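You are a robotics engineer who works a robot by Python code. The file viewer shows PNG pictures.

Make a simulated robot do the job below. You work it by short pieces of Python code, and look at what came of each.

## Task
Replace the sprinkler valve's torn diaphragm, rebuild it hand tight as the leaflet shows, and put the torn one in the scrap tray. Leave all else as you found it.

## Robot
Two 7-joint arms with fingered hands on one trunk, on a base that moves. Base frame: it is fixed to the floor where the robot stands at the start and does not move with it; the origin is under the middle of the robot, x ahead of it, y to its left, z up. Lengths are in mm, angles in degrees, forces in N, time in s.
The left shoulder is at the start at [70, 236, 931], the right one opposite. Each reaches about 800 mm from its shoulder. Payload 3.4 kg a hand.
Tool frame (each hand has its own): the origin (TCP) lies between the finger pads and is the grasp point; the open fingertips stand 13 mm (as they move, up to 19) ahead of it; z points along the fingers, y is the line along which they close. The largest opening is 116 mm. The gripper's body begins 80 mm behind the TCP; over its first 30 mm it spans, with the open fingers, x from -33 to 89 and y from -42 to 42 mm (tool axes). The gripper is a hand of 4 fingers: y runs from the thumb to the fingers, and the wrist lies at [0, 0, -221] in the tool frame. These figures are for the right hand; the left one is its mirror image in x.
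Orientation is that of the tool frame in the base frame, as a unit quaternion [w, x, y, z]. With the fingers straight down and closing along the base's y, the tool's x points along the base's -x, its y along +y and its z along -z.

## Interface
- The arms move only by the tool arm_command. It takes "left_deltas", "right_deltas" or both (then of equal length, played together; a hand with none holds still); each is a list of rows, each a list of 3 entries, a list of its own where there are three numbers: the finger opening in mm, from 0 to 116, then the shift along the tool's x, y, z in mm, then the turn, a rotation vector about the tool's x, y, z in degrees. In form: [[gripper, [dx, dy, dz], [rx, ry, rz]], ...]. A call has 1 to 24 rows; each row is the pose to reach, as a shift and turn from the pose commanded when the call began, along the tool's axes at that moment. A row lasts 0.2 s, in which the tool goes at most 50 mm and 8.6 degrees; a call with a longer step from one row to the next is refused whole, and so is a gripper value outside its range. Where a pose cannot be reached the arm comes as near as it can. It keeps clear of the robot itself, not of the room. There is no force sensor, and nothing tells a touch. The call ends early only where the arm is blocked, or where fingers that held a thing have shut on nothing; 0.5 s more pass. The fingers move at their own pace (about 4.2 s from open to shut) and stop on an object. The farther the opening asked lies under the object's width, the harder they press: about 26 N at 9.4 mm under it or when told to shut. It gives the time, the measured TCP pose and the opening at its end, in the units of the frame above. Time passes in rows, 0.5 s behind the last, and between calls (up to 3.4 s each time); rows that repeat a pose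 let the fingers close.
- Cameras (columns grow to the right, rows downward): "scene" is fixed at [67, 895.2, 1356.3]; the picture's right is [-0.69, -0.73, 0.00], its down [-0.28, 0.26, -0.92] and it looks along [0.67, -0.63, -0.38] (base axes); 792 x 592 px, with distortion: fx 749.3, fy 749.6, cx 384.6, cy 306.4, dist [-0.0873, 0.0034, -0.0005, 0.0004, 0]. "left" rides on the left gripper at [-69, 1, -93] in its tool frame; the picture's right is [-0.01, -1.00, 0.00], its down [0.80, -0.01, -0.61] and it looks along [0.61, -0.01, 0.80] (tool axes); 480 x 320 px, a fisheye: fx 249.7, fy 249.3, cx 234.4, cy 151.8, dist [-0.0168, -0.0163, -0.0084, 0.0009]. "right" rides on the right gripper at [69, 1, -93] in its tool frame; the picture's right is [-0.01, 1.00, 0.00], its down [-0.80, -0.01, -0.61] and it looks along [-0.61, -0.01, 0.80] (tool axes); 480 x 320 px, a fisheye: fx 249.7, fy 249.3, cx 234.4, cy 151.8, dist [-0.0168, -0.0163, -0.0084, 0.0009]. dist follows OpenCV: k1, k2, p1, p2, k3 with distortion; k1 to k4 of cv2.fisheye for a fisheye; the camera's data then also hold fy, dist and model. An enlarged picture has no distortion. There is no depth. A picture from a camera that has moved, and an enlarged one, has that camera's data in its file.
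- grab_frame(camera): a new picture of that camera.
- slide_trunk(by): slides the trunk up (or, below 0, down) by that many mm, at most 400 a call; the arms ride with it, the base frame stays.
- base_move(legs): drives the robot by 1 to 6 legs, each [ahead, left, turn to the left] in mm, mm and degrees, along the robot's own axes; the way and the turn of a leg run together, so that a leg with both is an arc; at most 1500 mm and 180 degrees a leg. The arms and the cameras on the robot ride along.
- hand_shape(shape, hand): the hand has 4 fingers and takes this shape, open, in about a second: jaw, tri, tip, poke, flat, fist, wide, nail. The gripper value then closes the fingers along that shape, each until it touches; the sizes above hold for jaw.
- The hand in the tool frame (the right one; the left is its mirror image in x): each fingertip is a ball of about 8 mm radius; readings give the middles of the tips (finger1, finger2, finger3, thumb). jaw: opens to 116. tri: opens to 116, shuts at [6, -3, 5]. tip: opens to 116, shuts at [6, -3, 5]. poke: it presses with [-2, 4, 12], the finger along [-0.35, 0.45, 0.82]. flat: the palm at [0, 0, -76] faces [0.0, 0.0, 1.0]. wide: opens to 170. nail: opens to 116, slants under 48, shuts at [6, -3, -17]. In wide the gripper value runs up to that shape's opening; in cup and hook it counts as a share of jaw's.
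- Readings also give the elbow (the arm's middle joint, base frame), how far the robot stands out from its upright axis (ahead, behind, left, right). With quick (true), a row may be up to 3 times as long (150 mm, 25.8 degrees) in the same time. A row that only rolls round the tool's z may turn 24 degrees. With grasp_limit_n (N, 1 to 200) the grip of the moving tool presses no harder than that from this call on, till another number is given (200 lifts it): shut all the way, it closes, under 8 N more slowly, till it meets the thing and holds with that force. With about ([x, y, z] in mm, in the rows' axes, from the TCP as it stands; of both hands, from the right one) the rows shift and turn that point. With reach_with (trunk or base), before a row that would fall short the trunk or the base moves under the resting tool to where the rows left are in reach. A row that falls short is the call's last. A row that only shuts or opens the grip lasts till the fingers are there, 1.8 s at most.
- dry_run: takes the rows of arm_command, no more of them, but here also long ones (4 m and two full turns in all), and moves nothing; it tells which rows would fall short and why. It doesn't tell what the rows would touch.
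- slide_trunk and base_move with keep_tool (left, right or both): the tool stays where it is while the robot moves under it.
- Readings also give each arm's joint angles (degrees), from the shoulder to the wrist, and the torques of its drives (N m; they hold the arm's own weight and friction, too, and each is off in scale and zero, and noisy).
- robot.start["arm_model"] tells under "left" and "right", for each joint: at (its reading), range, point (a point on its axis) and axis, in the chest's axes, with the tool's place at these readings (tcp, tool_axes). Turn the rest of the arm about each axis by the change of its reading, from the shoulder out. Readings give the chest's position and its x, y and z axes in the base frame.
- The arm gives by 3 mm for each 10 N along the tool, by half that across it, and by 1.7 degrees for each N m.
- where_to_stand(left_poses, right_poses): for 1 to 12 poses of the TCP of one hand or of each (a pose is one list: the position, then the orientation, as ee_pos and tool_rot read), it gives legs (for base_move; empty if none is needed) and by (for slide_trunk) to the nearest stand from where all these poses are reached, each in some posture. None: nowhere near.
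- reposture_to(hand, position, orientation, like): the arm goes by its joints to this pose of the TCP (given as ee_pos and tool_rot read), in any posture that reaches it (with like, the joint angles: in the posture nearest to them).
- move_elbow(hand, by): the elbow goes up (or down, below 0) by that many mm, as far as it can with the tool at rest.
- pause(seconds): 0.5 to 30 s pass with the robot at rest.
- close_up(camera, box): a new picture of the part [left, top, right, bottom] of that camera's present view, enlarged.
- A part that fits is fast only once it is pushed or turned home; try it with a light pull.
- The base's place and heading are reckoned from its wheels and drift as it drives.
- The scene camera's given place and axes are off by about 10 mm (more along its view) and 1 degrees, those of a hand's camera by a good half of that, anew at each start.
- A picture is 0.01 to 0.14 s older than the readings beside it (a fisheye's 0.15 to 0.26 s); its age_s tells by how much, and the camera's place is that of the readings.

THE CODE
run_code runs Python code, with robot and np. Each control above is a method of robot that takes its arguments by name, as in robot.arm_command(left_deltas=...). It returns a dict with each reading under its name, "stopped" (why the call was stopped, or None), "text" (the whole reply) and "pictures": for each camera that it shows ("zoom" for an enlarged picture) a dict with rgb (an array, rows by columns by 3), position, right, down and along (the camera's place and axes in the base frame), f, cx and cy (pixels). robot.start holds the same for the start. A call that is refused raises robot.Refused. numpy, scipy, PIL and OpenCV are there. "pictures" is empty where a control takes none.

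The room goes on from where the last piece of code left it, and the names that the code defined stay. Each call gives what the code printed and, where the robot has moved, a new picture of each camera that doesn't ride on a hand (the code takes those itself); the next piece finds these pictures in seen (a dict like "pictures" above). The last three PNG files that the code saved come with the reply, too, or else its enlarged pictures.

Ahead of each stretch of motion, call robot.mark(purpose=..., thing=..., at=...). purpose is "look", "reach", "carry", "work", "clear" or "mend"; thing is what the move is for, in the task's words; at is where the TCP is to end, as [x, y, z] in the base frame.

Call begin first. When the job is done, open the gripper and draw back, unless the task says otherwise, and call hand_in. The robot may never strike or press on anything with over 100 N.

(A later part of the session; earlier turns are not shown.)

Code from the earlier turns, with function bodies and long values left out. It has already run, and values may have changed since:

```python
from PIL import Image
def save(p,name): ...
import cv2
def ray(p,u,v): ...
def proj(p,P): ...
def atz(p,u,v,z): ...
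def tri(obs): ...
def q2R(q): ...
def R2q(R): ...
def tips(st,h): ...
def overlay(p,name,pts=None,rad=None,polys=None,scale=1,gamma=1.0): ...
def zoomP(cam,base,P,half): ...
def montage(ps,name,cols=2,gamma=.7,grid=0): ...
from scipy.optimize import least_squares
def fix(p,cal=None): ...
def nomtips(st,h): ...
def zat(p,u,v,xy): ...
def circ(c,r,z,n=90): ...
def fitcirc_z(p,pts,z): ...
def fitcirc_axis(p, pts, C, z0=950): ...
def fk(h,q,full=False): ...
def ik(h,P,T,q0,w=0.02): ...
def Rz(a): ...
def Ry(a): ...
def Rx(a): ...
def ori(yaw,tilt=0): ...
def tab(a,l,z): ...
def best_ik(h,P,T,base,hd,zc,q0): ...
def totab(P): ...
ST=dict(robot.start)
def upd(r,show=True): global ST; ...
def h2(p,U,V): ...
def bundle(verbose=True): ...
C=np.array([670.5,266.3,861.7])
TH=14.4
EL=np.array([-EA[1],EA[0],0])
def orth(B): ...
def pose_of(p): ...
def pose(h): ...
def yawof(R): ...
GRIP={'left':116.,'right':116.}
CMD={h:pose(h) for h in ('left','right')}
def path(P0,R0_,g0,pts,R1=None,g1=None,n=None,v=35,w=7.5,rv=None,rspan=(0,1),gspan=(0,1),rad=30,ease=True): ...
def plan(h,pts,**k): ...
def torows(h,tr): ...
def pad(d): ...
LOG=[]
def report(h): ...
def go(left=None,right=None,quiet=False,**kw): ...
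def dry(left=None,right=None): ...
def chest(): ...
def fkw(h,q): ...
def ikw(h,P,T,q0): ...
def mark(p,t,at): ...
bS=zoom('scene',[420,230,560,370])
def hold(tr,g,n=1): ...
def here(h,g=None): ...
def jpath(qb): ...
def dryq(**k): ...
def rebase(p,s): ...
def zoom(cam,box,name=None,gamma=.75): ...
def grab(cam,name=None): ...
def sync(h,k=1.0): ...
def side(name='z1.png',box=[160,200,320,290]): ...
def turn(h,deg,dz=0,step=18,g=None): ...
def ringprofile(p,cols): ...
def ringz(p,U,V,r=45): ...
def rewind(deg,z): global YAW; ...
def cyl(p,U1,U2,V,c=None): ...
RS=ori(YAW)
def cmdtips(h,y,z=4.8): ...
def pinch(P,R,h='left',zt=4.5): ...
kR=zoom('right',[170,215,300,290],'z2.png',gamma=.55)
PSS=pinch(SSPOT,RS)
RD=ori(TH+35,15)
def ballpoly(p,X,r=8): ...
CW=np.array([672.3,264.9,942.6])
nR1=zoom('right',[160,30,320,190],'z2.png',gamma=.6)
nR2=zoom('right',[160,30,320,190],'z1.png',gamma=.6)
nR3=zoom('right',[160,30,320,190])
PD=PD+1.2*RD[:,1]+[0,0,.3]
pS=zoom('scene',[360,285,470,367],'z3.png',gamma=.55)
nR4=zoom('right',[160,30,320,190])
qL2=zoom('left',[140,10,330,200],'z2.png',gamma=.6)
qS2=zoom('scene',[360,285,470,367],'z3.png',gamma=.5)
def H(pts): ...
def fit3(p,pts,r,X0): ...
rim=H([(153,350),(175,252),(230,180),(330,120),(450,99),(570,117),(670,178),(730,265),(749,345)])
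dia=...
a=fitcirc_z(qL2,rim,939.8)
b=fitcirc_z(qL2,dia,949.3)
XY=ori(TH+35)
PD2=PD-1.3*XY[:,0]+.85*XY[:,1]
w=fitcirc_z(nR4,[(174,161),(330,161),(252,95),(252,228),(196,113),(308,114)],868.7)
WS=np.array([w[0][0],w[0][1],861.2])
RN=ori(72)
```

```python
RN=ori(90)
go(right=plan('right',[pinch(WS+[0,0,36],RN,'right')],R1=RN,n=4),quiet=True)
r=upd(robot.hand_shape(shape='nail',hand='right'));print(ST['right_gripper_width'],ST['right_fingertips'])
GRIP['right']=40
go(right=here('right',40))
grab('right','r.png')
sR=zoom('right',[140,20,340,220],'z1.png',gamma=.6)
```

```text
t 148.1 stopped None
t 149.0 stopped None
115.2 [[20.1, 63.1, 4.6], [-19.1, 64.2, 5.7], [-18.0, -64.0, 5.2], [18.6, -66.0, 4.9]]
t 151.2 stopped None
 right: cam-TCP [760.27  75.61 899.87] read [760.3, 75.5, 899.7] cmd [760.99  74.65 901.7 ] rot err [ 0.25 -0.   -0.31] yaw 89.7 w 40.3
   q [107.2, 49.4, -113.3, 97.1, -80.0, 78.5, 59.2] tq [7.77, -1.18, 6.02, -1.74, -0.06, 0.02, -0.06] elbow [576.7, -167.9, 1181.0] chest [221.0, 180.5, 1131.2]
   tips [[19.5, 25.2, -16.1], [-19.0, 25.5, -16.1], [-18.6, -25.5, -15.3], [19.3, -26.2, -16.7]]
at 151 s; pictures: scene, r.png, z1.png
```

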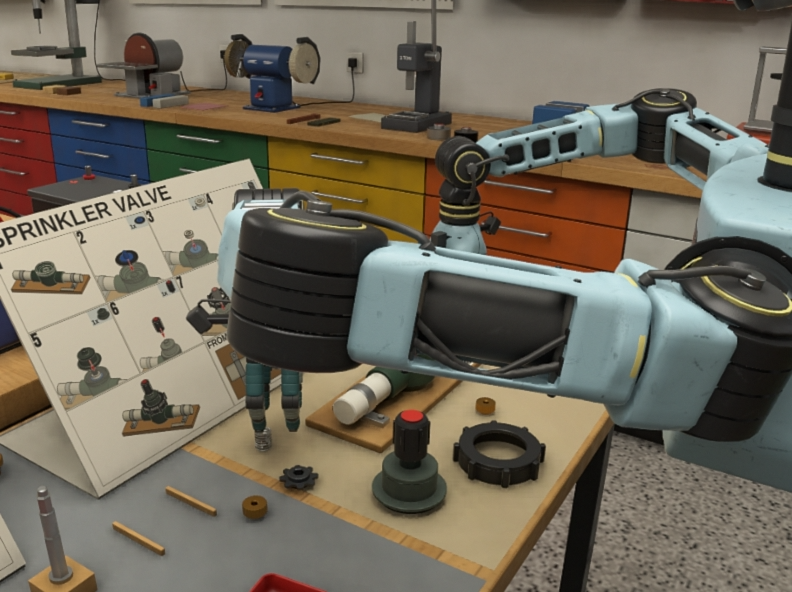

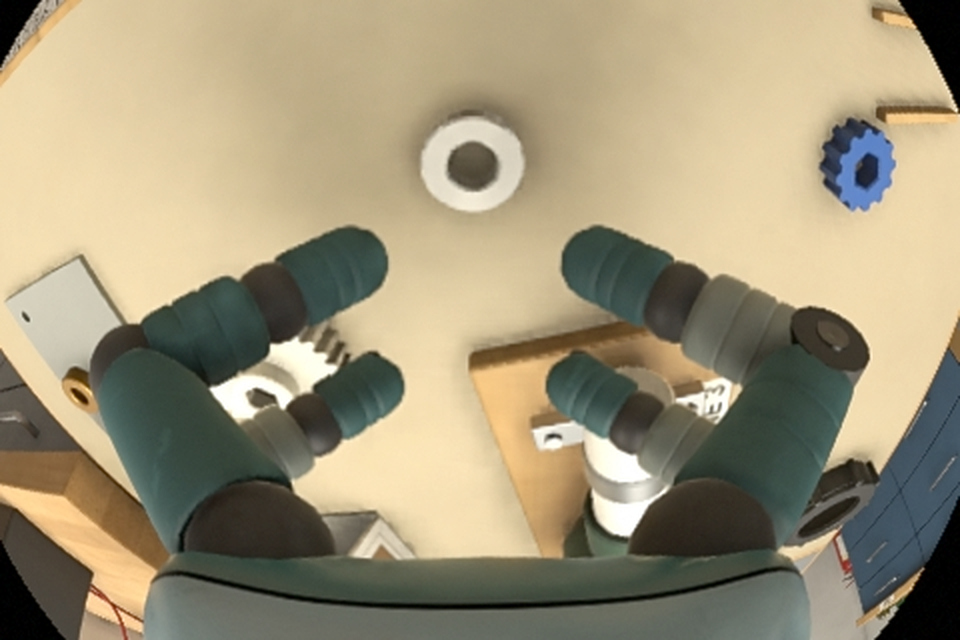

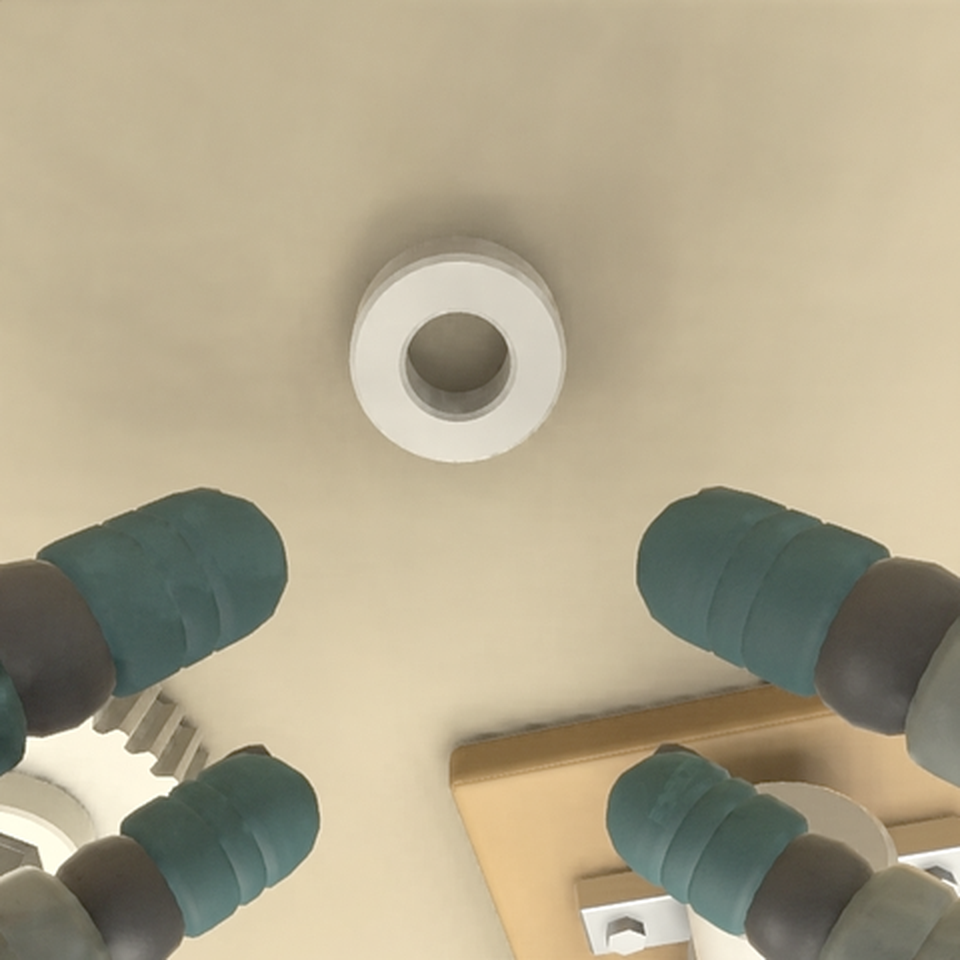

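```python
pts=H([(349,358),(566,358),(458,253),(458,462),(382,283),(535,283),(380,431),(535,431)])
w3=fit3(sR,pts,15,WS+[0,0,8]);w=fitcirc_z(sR,pts,868.6);print(w3,w)
Pm,Rm=pose_of(sR);print('washer in tool',Rm.T@(w3[0]-Pm))
rel=w3[0]-Pm
PWN=CMD['right'][0]+rel-RN@np.array([19,0,0])+[0,0,-7.6+9.8-16.1-.7];print(PWN)
go(right=plan('right',[PWN+[0,0,12]],n=3)+path(PWN+[0,0,12],RN,40,[PWN],n=4))
sR1=zoom('right',[150,60,330,240],'z1.png',gamma=.7)
```

```text
(array([760.4 ,  55.27, 866.58]), 0.04) (array([760.41,  54.46,  14.77]), 0.0438493252414176)
washer in tool [20.48 -0.24 33.2 ]
[761.12  73.31 853.81]
t 152.9 stopped None
 right: cam-TCP [760.22  73.14 853.9 ] read [760.3, 73.0, 854.1] cmd [761.12  73.31 853.81] rot err [ 0.32  0.06 -0.3 ] yaw 89.7 w 40.1
   q [102.0, 48.8, -115.0, 96.2, -83.5, 73.1, 59.6] tq [6.77, -1.45, 5.05, -0.63, -0.09, -0.09, -0.05] elbow [583.5, -164.6, 1157.4] chest [221.0, 180.4, 1131.2]
   tips [[19.5, 25.2, -16.1], [-19.0, 25.5, -16.1], [-18.6, -25.5, -15.3], [19.3, -26.2, -16.7]]
at 153 s; pictures: scene, z1.png
```

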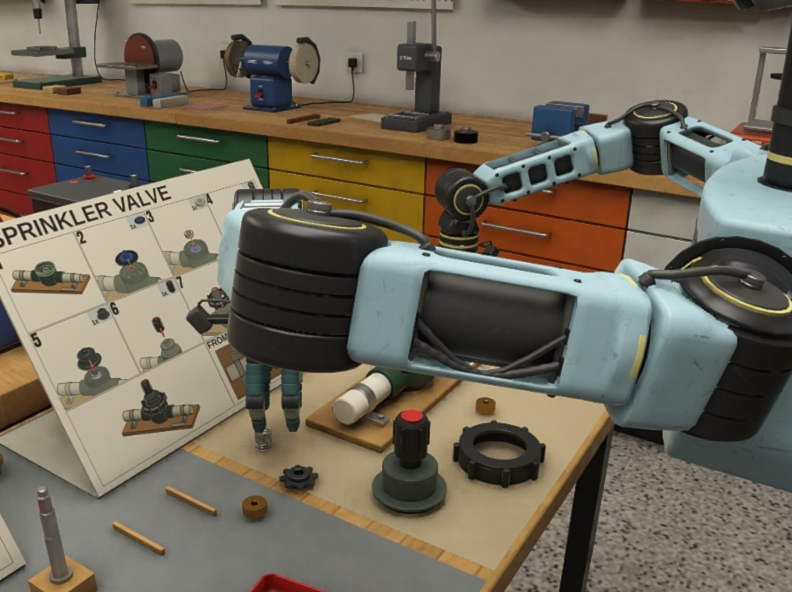

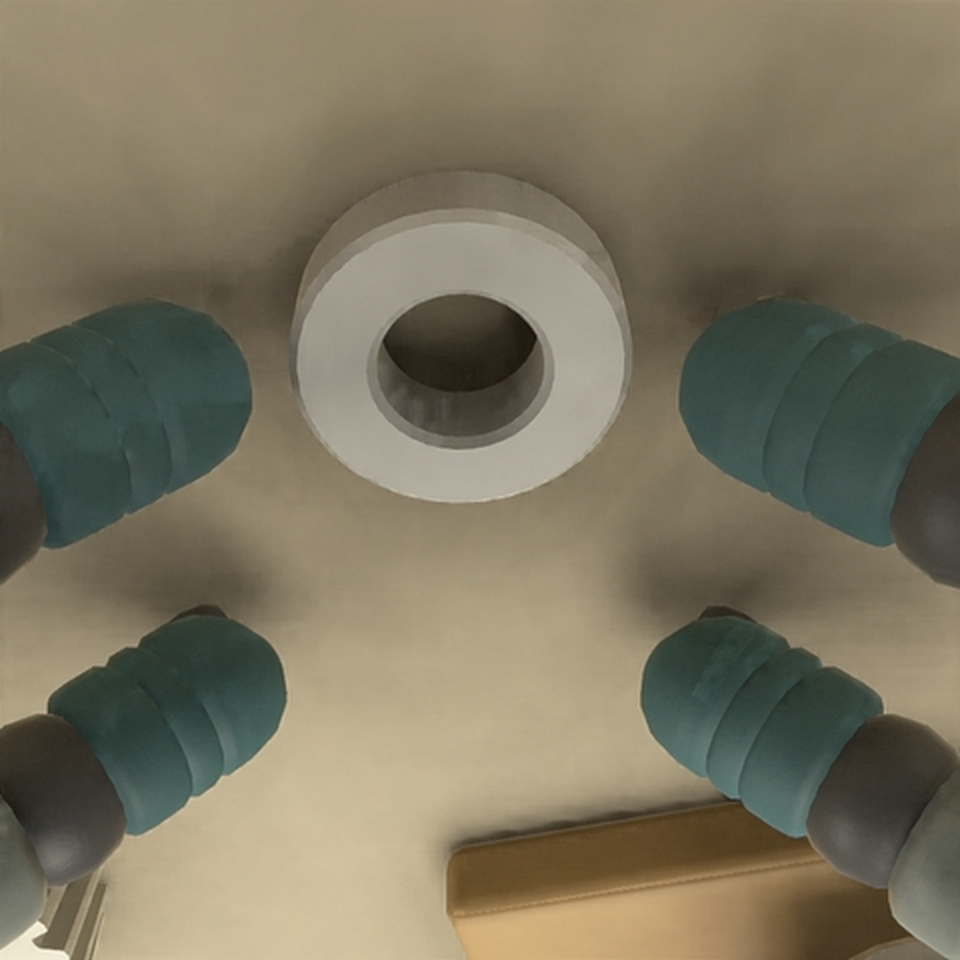

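```python
def intool(p,pts,r,X0):
    w3=fit3(p,H(pts),r,X0);Pm,Rm=pose_of(p);return Rm.T@(w3[0]-Pm),w3
print(intool(sR1,[(290,360),(633,360),(461,207),(461,503),(340,250),(582,250)],15,WS+[0,0,8]))
go(right=here('right',0)*3,grasp_limit_n=5)
sR2=zoom('right',[150,60,330,240],'z1.png',gamma=.7)
```

```text
(array([ 18.66,  -0.27, -11.44]), (array([760.41,  54.42, 865.23]), 0.11))
t 155.4 stopped None
 right: cam-TCP [760.02  73.54 853.4 ] read [760.1, 73.4, 853.6] cmd [761.12  73.31 853.81] rot err [ 0.28 -0.   -0.28] yaw 89.7 w 15.5
   q [102.0, 48.8, -115.0, 96.3, -83.6, 73.0, 59.7] tq [7.73, -1.52, 5.47, -1.38, 0.0, 0.08, -0.07] elbow [583.5, -164.6, 1157.4] chest [220.9, 180.5, 1131.2]
   tips [[19.2, 21.3, -18.4], [-18.5, 6.1, -17.4], [-19.3, -6.0, -18.0], [19.3, -19.8, -17.1]]
at 155 s; pictures: scene, z1.png
```

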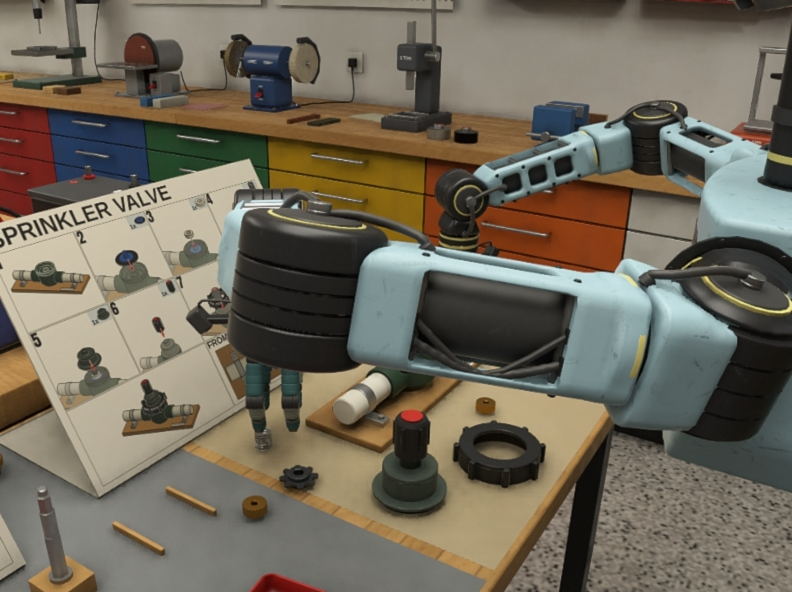

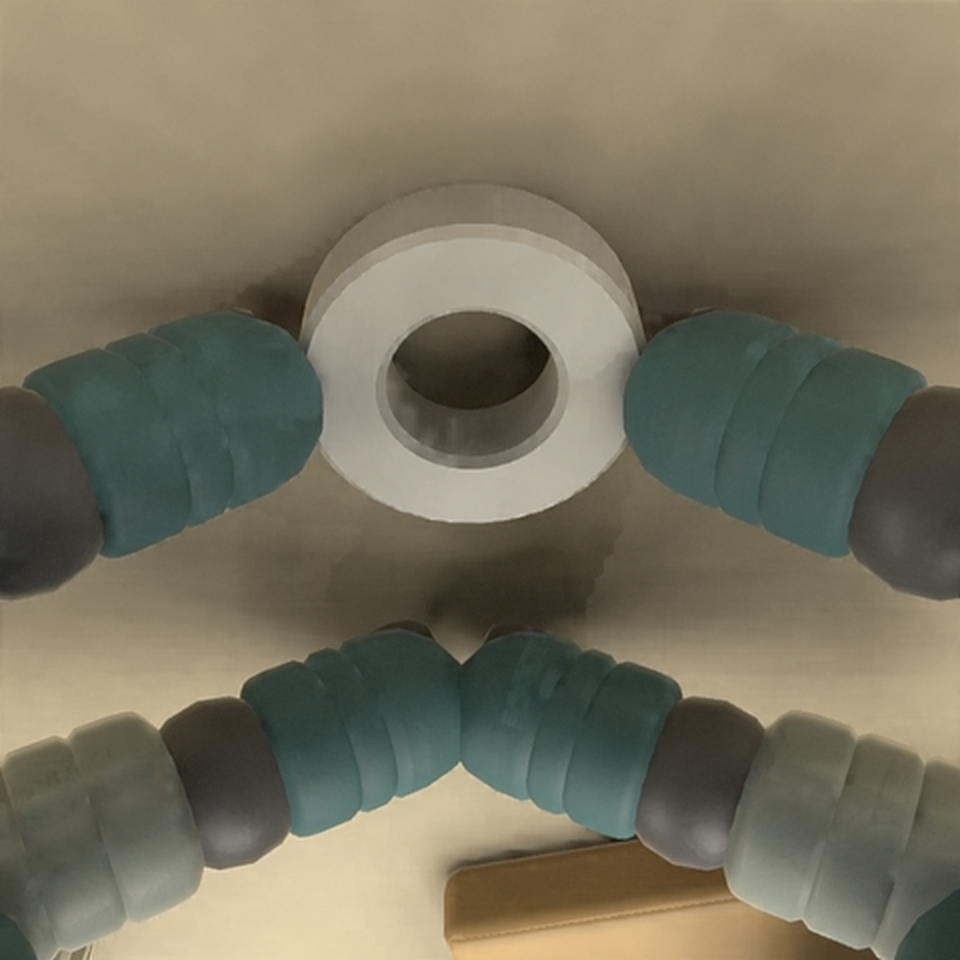

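```python
PWV=np.array([CW[0],CW[1],0])-RN@np.array([18.6,-.3,0]);PWV[2]=PWN[2]+(935.1-860.7)
mark('carry','spacer',PWV+[0,0,6])
go(right=[(PWN+[0,0,z],RN,0) for z in (3,9,16)])
sR3=zoom('right',[150,60,330,240],'z1.png',gamma=.7)
```

```text
t 156.7 stopped stopped in row 3 (right hand): the held thing left the tool; the commanded pose is now the measured one
t: 156.7
left_ee_pos: [673.4, 473.0, 908.0]
left_tool_rot: [-0.001, -0.42, 0.908, -0.001]
left_gripper_width: 27.1
left_shape: jaw
left_fingertips: [[-18.7, 21.9, 4.7], [19.0, 22.2, 3.3], [18.1, -20.6, 3.8], [-19.0, -22.1, 5.2]]
left_joint angles: [103.2, 38.3, -107.4, 91.1, -79.8, 80.6, -4.6]
left_joint torques: [12.27, -0.43, 6.69, -0.79, -0.06, -0.01, 0.0]
left_elbow: [409.2, 625.9, 1174.4]
right_ee_pos: [759.2, 74.7, 869.6]
right_tool_rot: [0.001, -0.705, 0.709, 0.001]
right_gripper_width: 2.8
right_shape: nail
right_fingertips: [[18.8, 11.8, -16.7], [-20.2, 6.4, -16.3], [-18.7, -6.0, -15.5], [18.3, -12.5, -17.1]]
right_joint angles: [103.5, 49.2, -114.0, 96.7, -82.6, 75.1, 59.5]
right_joint torques: [7.87, -1.49, 5.83, -1.55, -0.1, 0.06, -0.06]
right_elbow: [581.1, -166.9, 1163.8]
right joints allow a turn about the tool's z of: [110.0, -230.0]
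trunk travel left (down, up): [-637.0, 303.0]
robot x, y, heading: [217.9, 184.3, 14.5]
stands out: [598.0, 263.0, 456.0, 500.0]
chest position: [221.1, 180.5, 1131.2]
chest axes: [[0.9682, 0.25, -0.0032], [-0.25, 0.9683, 0.0003], [0.0032, 0.0005, 1.0]]
stopped in row 3 (right hand): the held thing left the tool; the commanded pose is now the measured one
 right: cam-TCP [759.34  74.81 869.36] read [759.2, 74.7, 869.6] cmd [761.12  73.31 869.81] rot err [ 0.25 -0.01 -0.27] yaw 89.7 w 2.8
   q [103.5, 49.2, -114.0, 96.7, -82.6, 75.1, 59.5] tq [7.87, -1.49, 5.83, -1.55, -0.1, 0.06, -0.06] elbow [581.1, -166.9, 1163.8] chest [221.1, 180.5, 1131.2]
   tips [[18.8, 11.8, -16.7], [-20.2, 6.4, -16.3], [-18.7, -6.0, -15.5], [18.3, -12.5, -17.1]]
Traceback (most recent call last):
  File "code66", line 4, in <module>
    go(right=[(PWN+[0,0,z],RN,0) for z in (3,9,16)])
    ~~^^^^^^^^^^^^^^^^^^^^^^^^^^^^^^^^^^^^^^^^^^^^^^
  File "code19", line 64, in go
    if r['stopped']: raise RuntimeError('stopped: '+str(r['stopped']))
                     ^^^^^^^^^^^^^^^^^^^^^^^^^^^^^^^^^^^^^^^^^^^^^^^^^
RuntimeError: stopped: stopped in row 3 (right hand): the held thing left the tool; the commanded pose is now the measured one
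at 157 s; pictures: scene
```

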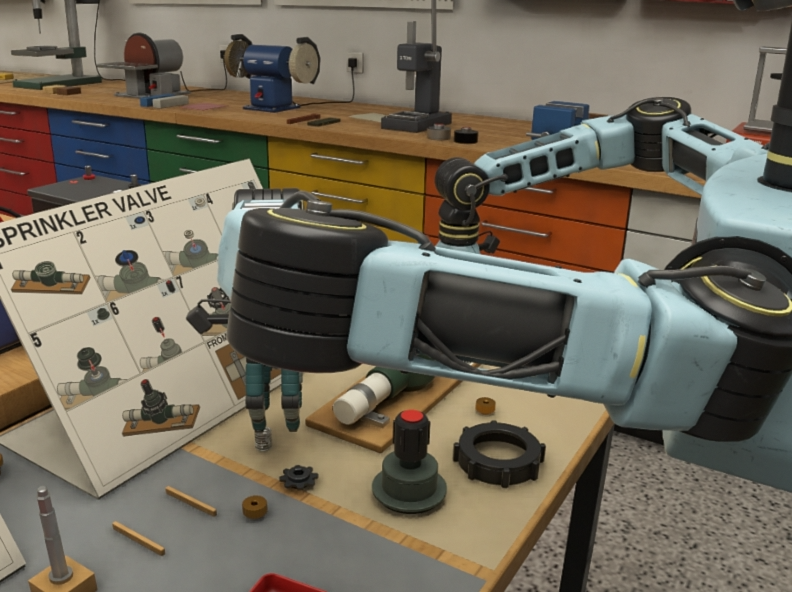

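```python
sync('right')
grab('right','r.png')
sR3=zoom('right',[150,30,330,210],'z1.png',gamma=.7)
print('jaw grip',intool(nR2,[(312,490),(644,490),(477,363),(477,617),(360,405),(595,405)],15,tab(0,0,965)))
print('nail grip',intool(sR2,[(303,355),(643,355),(473,224),(473,523),(350,270),(596,270)],15,WS+[0,0,8]))
q=fix(sR1);Pm,Rm=pose_of(sR1);overlay(q,'z2.png',polys=[ballpoly(q,Pm+Rm@np.array([x,y,-16.1])) for x in(19,-19) for y in (25.6,-25.6)],scale=2,gamma=.6)
```

```text
jaw grip (array([18.59,  1.53,  6.58]), (array([669.8 , 267.  , 964.34]), 0.29))
nail grip (array([ 17.91,   0.67, -13.39]), (array([759.27,  55.57, 866.71]), 0.26))
at 157 s; pictures: r.png, z1.png, z2.png
```

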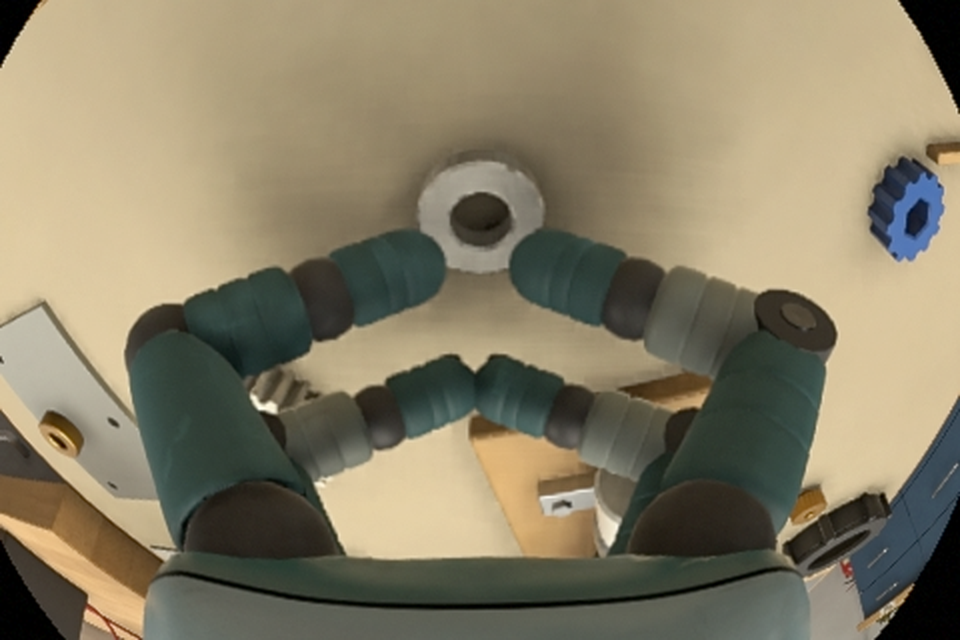

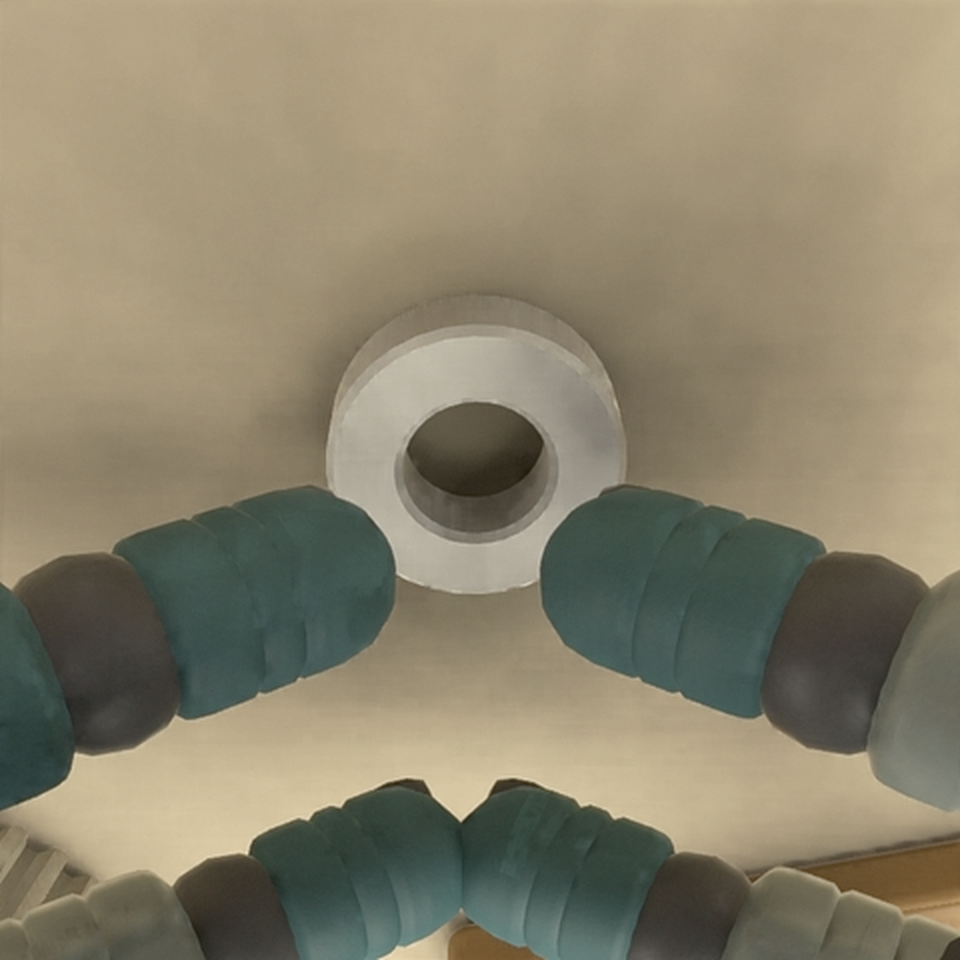

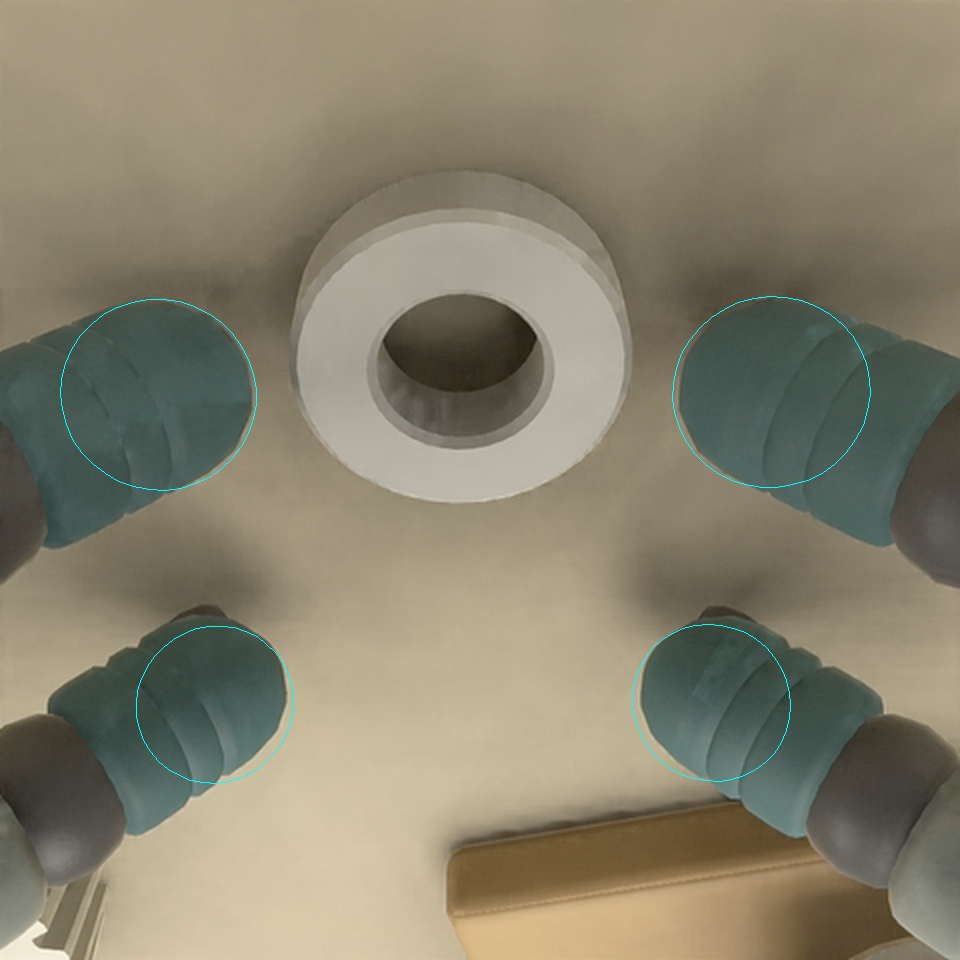

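```python
def crop(p,box,s=4):
    im=Image.fromarray(np.asarray(p['rgb']).astype(np.uint8)).crop(box); return np.array(im.resize((im.width*s,im.height*s),Image.BICUBIC))
montage([crop(p,(135,140,345,320),2) for p in (nR1,nR2,nR3)],'z1.png',cols=3)
def ecc(a,b,box):
    A=cv2.cvtColor(np.asarray(a['rgb']).astype(np.uint8),cv2.COLOR_RGB2GRAY).astype(np.float32);B=cv2.cvtColor(np.asarray(b['rgb']).astype(np.uint8),cv2.COLOR_RGB2GRAY).astype(np.float32)
    return A,B
for p in (nR1,nR2,nR3):
    g=np.asarray(p['rgb']).astype(float).mean(2)[:,232:244].mean(1);d=np.abs(np.gradient(g))
    out=[]
    for a,b in ((148,162),(178,194),(214,226),(276,292),(302,316)):
        w=d[a:b]**2;out.append((w*np.arange(a,b)).sum()/w.sum())
    print(np.array(out))
s=[s for s,c in LOG if abs(s['t']-90.7)<.05][0];T=tips(s,'left');print(T)
print('nail end',zat(kR,410/2,432/2,T[3]),zat(kR,560/2,446/2,T[0]),zat(kR,725/2,451/2,T[2]))
Image.fromarray((255*(crop(bS,(290,190,450,340),6)/255.)**.6).astype(np.uint8)).save('z2.png')
```

```text
[154.57 184.53 220.67 286.03 314.12]
[153.94 183.38 218.87 283.45 308.91]
[154.62 185.03 218.41 284.05 309.33]
[[662.65 277.43 958.84]
 [644.96 242.15 962.  ]
 [654.57 233.54 962.27]
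 [685.13 256.48 959.99]]
nail end (948.9, -0.3) (949.1, -3.2) (951.9, -1.0)
at 157 s; pictures: z1.png, z2.png
```

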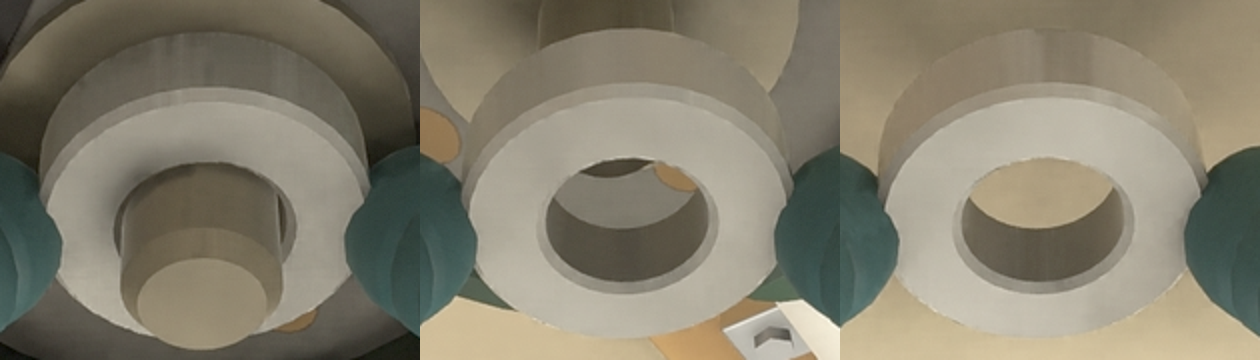

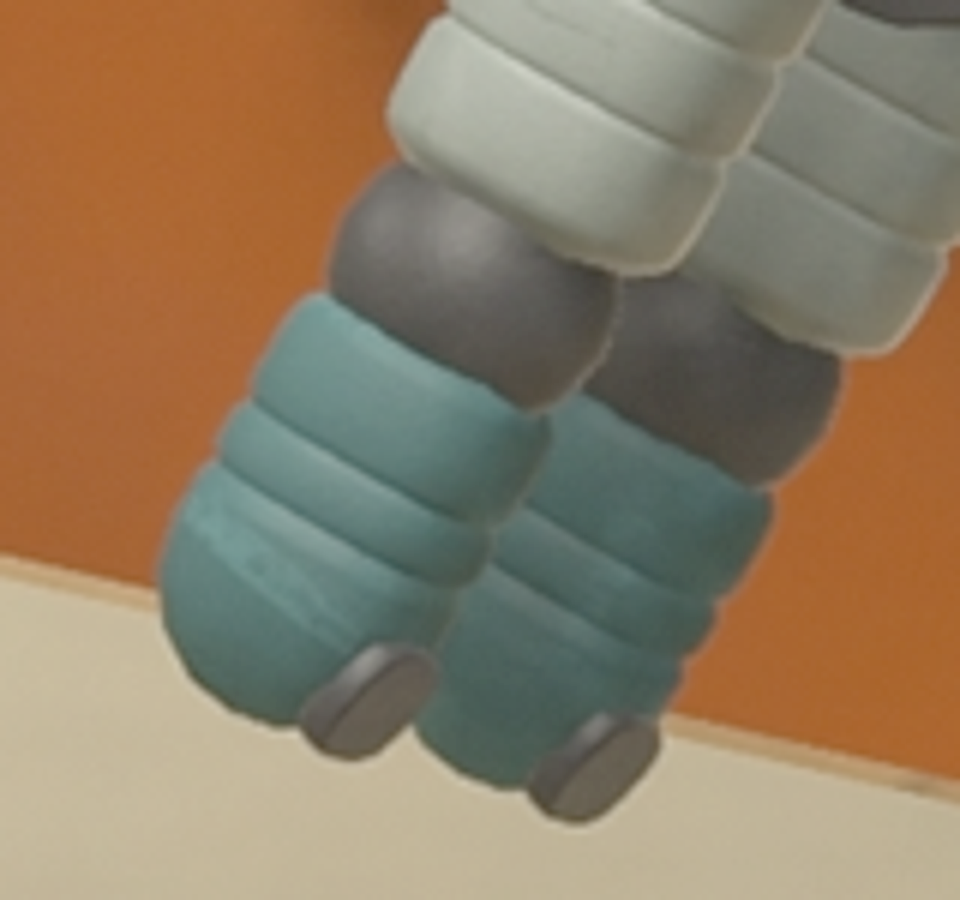

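```python
e,w3=intool(sR3,[(326,458),(627,458),(477,324),(477,593),(370,362),(583,362)],15,WS+[0,0,8]);print(e,w3)
WS=np.array([759.6,55.2,860.7]);WS[:2]=(CMD['right'][0]+CMD['right'][1]@e)[:2];print(WS)
RJ=ori(90,-5)
PJ=pinch(WS+[0,0,8.5],RJ,'right')
mark('mend','spacer',PJ)
go(right=[(P,R,60) for P,R,g in plan('right',[PJ+[0,0,24]],R1=RJ,n=3)],quiet=True)
r=upd(robot.hand_shape(shape='jaw',hand='right'))
go(right=here('right',38))
tR=zoom('right',[160,30,320,190],'z1.png',gamma=.7)
```

```text
[19.2   1.44  2.08] (array([757.81,  55.63, 867.2 ]), 0.13)
[757.81  55.63 860.7 ]
t 157.8 stopped None
t 158.7 stopped None
t 160.7 stopped None
 right: cam-TCP [757.43  73.9  900.95] read [757.3, 74.1, 901.2] cmd [757.81  73.67 899.3 ] rot err [ 0.04 -0.14  0.23] yaw -269.8 w 36.6
   q [105.7, 53.7, -111.2, 99.0, -79.6, 75.9, 56.8] tq [7.45, -1.3, 6.03, -1.48, -0.02, 0.02, -0.04] elbow [569.3, -185.1, 1170.0] chest [221.0, 180.4, 1131.2]
   tips [[18.6, 27.4, 3.9], [-18.1, 26.3, 5.1], [-18.2, -27.0, 4.8], [19.3, -26.9, 4.6]]
at 161 s; pictures: scene, z1.png
```

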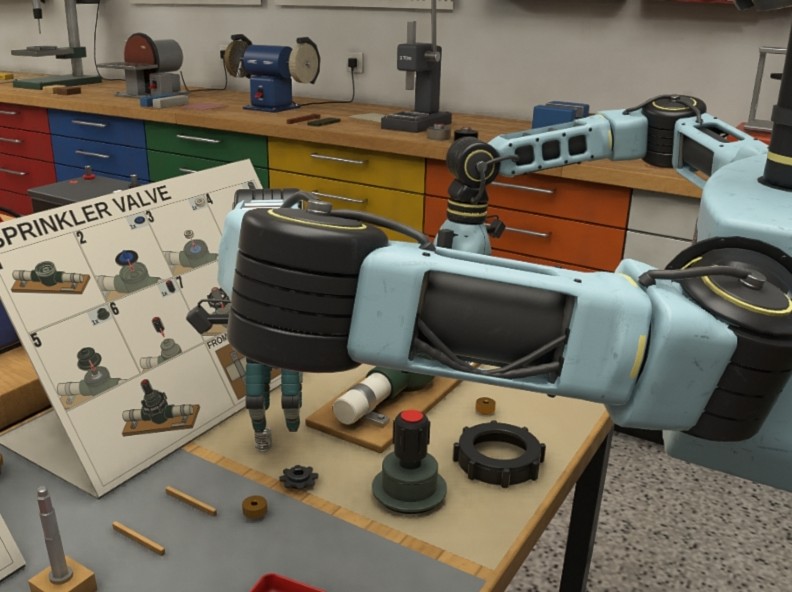

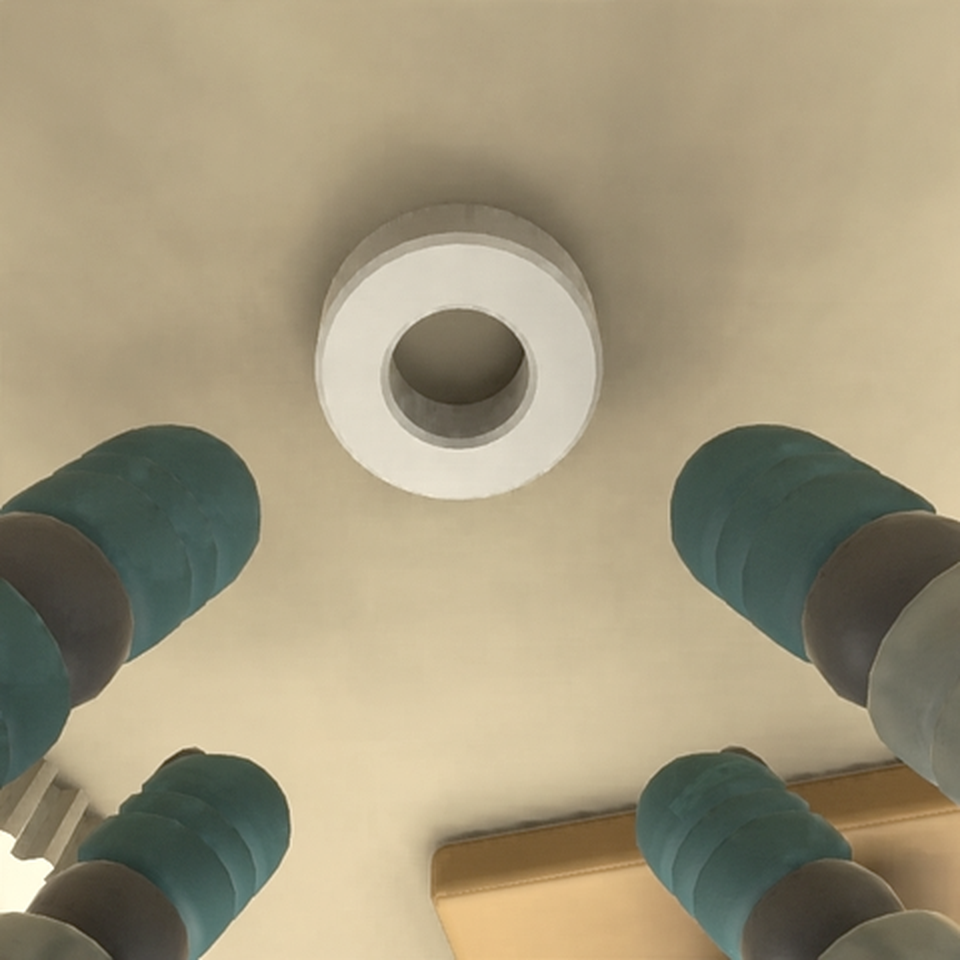

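```python
e,w3=intool(tR,[(315,365),(603,365),(459,232),(459,499),(357,271),(561,271),(357,459),(561,459)],15,WS+[0,0,8]);print(e,w3)
# bring the fitted edge circle to 0.5 mm above the tips' middles; the mat stops the tips sooner
PJ=CMD['right'][0]+RJ@(e-np.array([18.6,0.2,4.3]));print(PJ)
go(right=plan('right',[PJ+[0,0,7]],n=3)+[(PJ+[0,0,z],RJ,35) for z in (4,1.5,0)])
tR1=zoom('right',[160,30,320,190],'z1.png',gamma=.7)
```

```text
[20.81  0.16 31.15] (array([757.43,  55.9 , 868.09]), 0.09)
[757.85  73.8  872.35]
t 162.5 stopped None
 right: cam-TCP [759.34  73.75 875.07] read [759.2, 73.6, 875.2] cmd [757.85  73.8  872.35] rot err [-0.12 -0.19  0.25] yaw -269.8 w 35.6
   q [102.8, 53.0, -112.1, 98.3, -81.5, 73.0, 56.9] tq [6.11, -0.9, 3.94, -0.23, 0.16, -0.12, -0.03] elbow [572.5, -183.3, 1160.5] chest [219.8, 180.4, 1130.5]
   tips [[18.8, 24.8, 3.2], [-19.2, 26.0, 4.2], [-19.0, -24.8, 4.4], [18.9, -25.4, 3.8]]
at 163 s; pictures: scene, z1.png
```

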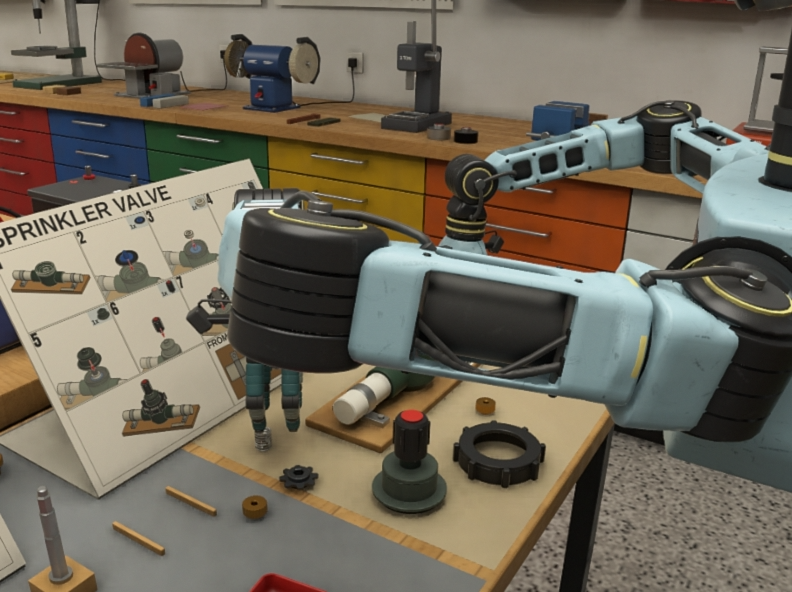

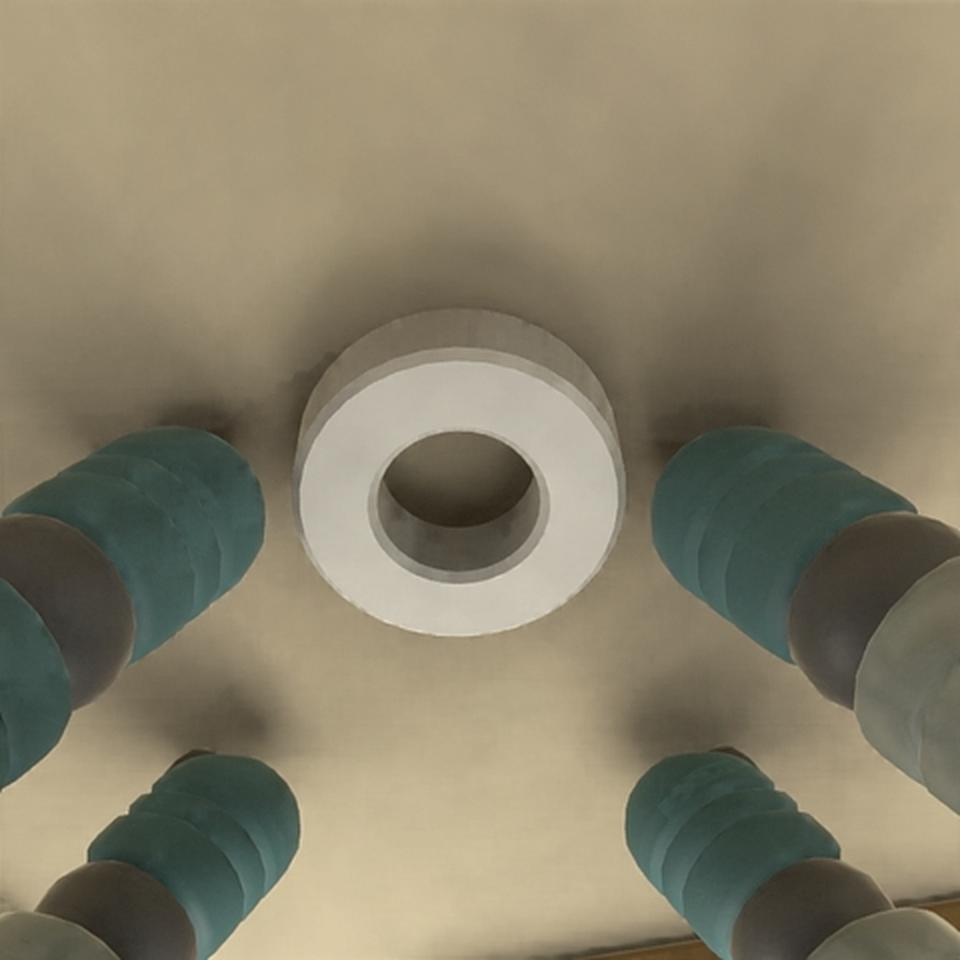

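```python
print(intool(tR1,[(292,493),(627,493),(459,347),(459,636),(340,391),(579,391),(342,595),(577,595)],15,WS+[0,0,8]))
print('first grip',intool(nR1,[(309,495),(641,495),(474,367),(357,409),(592,409),(360,585),(590,585)],15,tab(0,0,943)))
```

```text
(array([19.06, -0.05,  5.62]), (array([759.5 ,  55.24, 867.85]), 0.08))
first grip (array([18.26,  1.36,  6.55]), (array([671.03, 265.93, 941.56]), 0.35))
at 163 s; pictures: none, as the robot has not moved
```

```python
go(right=here('right',20.5)*2)
tR2=zoom('right',[160,30,320,190])
try:
    go(right=[(PJ+[0,0,z],RJ,20.5) for z in (3,8,14)])
finally:
    tR3=zoom('right',[160,30,320,190],'z1.png',gamma=.7)
    montage([crop(p,(135,140,345,330),2) for p in (tR1,tR2,tR3)],'z2.png',cols=3)
```

```text
t 163.8 stopped None
 right: cam-TCP [759.34  73.95 875.18] read [759.2, 73.8, 875.3] cmd [757.85  73.8  872.35] rot err [-0.13 -0.19  0.25] yaw -269.8 w 22.7
   q [102.8, 52.9, -112.1, 98.3, -81.5, 73.0, 56.9] tq [6.15, -0.98, 3.98, -0.53, -0.08, -0.04, -0.04] elbow [572.5, -183.3, 1160.5] chest [219.7, 180.5, 1130.4]
   tips [[19.1, 21.2, 3.4], [-19.0, 12.4, 2.5], [-19.2, -13.4, 1.2], [19.6, -18.9, 3.8]]
t 164.8 stopped None
 right: cam-TCP [758.14  71.62 885.72] read [758.2, 71.6, 885.7] cmd [757.85  73.8  886.35] rot err [-0.   -0.27  0.12] yaw -269.9 w 22.0
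   q [103.8, 53.7, -111.3, 99.0, -80.9, 74.4, 56.8] tq [7.63, -1.68, 6.2, -1.62, 0.07, 0.04, -0.09] elbow [568.2, -183.4, 1162.3] chest [220.9, 180.0, 1131.2]
   tips [[19.5, 22.1, 5.4], [-19.1, 13.8, 2.4], [-20.1, -14.3, 3.5], [19.3, -19.6, 5.1]]
at 165 s; pictures: scene, z1.png, z2.png
```

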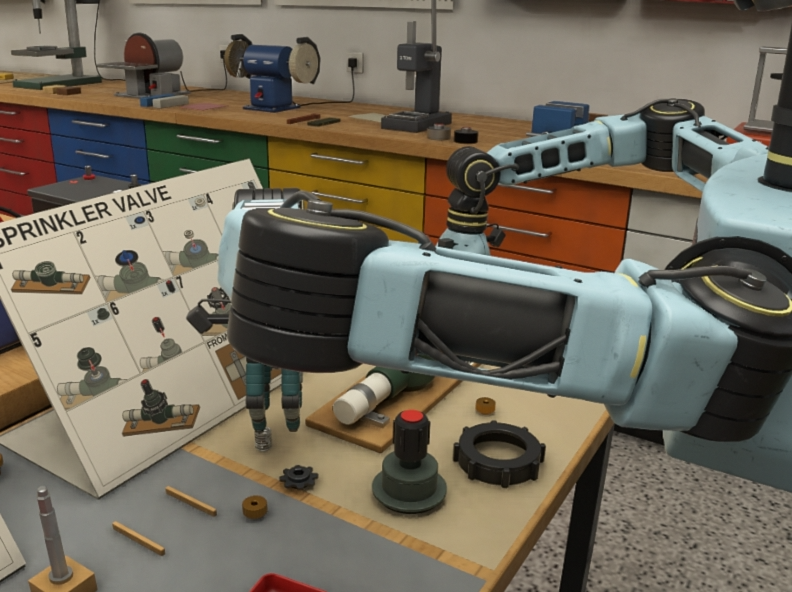

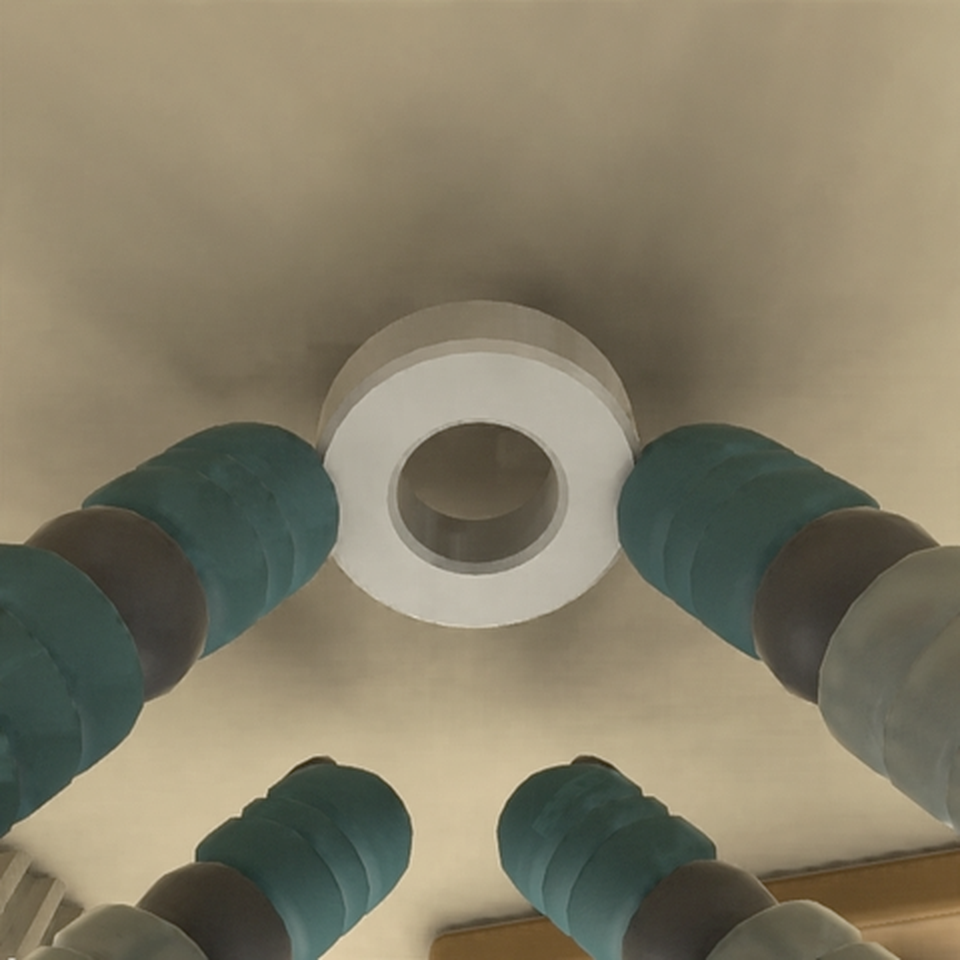

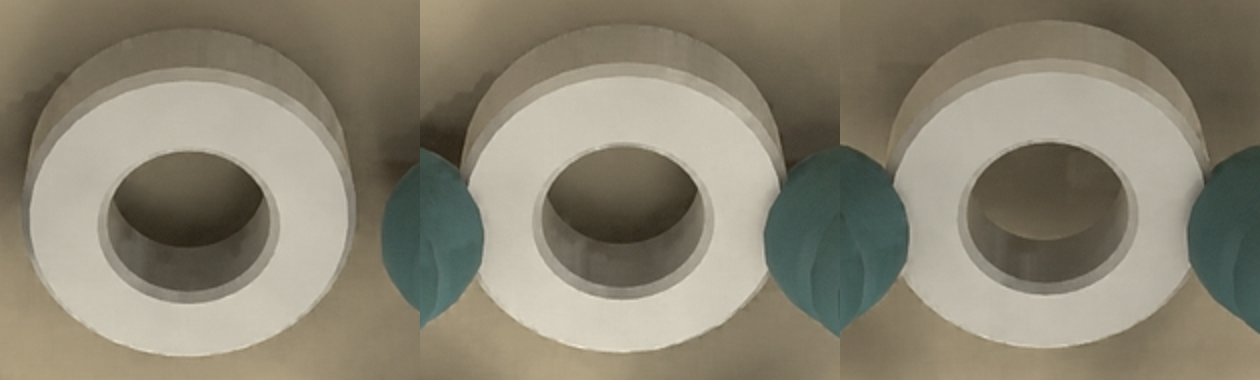

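```python
EH=intool(tR3,[(315,455),(640,455),(477,338),(477,628),(359,382),(596,382),(360,586),(595,586)],15,WS+[0,0,20])[0];print(EH)
PV=np.array([672.1,264.9,942.7])-RJ@EH
mark('carry','spacer',PV)
P0=CMD['right'][0]
go(right=plan('right',[P0+[-4,10,62],PV+[20,-50,40],PV+[0,0,34],PV+[0,0,23]],n=11,rad=30))
uR=zoom('right',[150,10,330,190]);q=fix(uR);overlay(q,'z1.png',polys=[circ(C,20,935.1)],scale=2,gamma=.6)
```

```text
[19.4   1.55  6.58]
t 167.6 stopped None
 right: cam-TCP [674.41 283.46 975.02] read [674.4, 283.3, 975.1] cmd [673.65 283.65 973.95] rot err [0.   0.13 0.1 ] yaw -269.9 w 23.2
   q [109.9, 20.2, -102.1, 91.2, -70.8, 79.9, 82.5] tq [8.01, 0.82, 5.95, -3.28, -0.04, -0.06, -0.03] elbow [607.4, -35.4, 1214.3] chest [220.7, 181.0, 1129.5]
   tips [[19.2, 21.1, 3.4], [-19.2, 11.7, 2.9], [-18.8, -11.7, 2.0], [18.1, -19.3, 3.9]]
at 168 s; pictures: scene, z1.png
```

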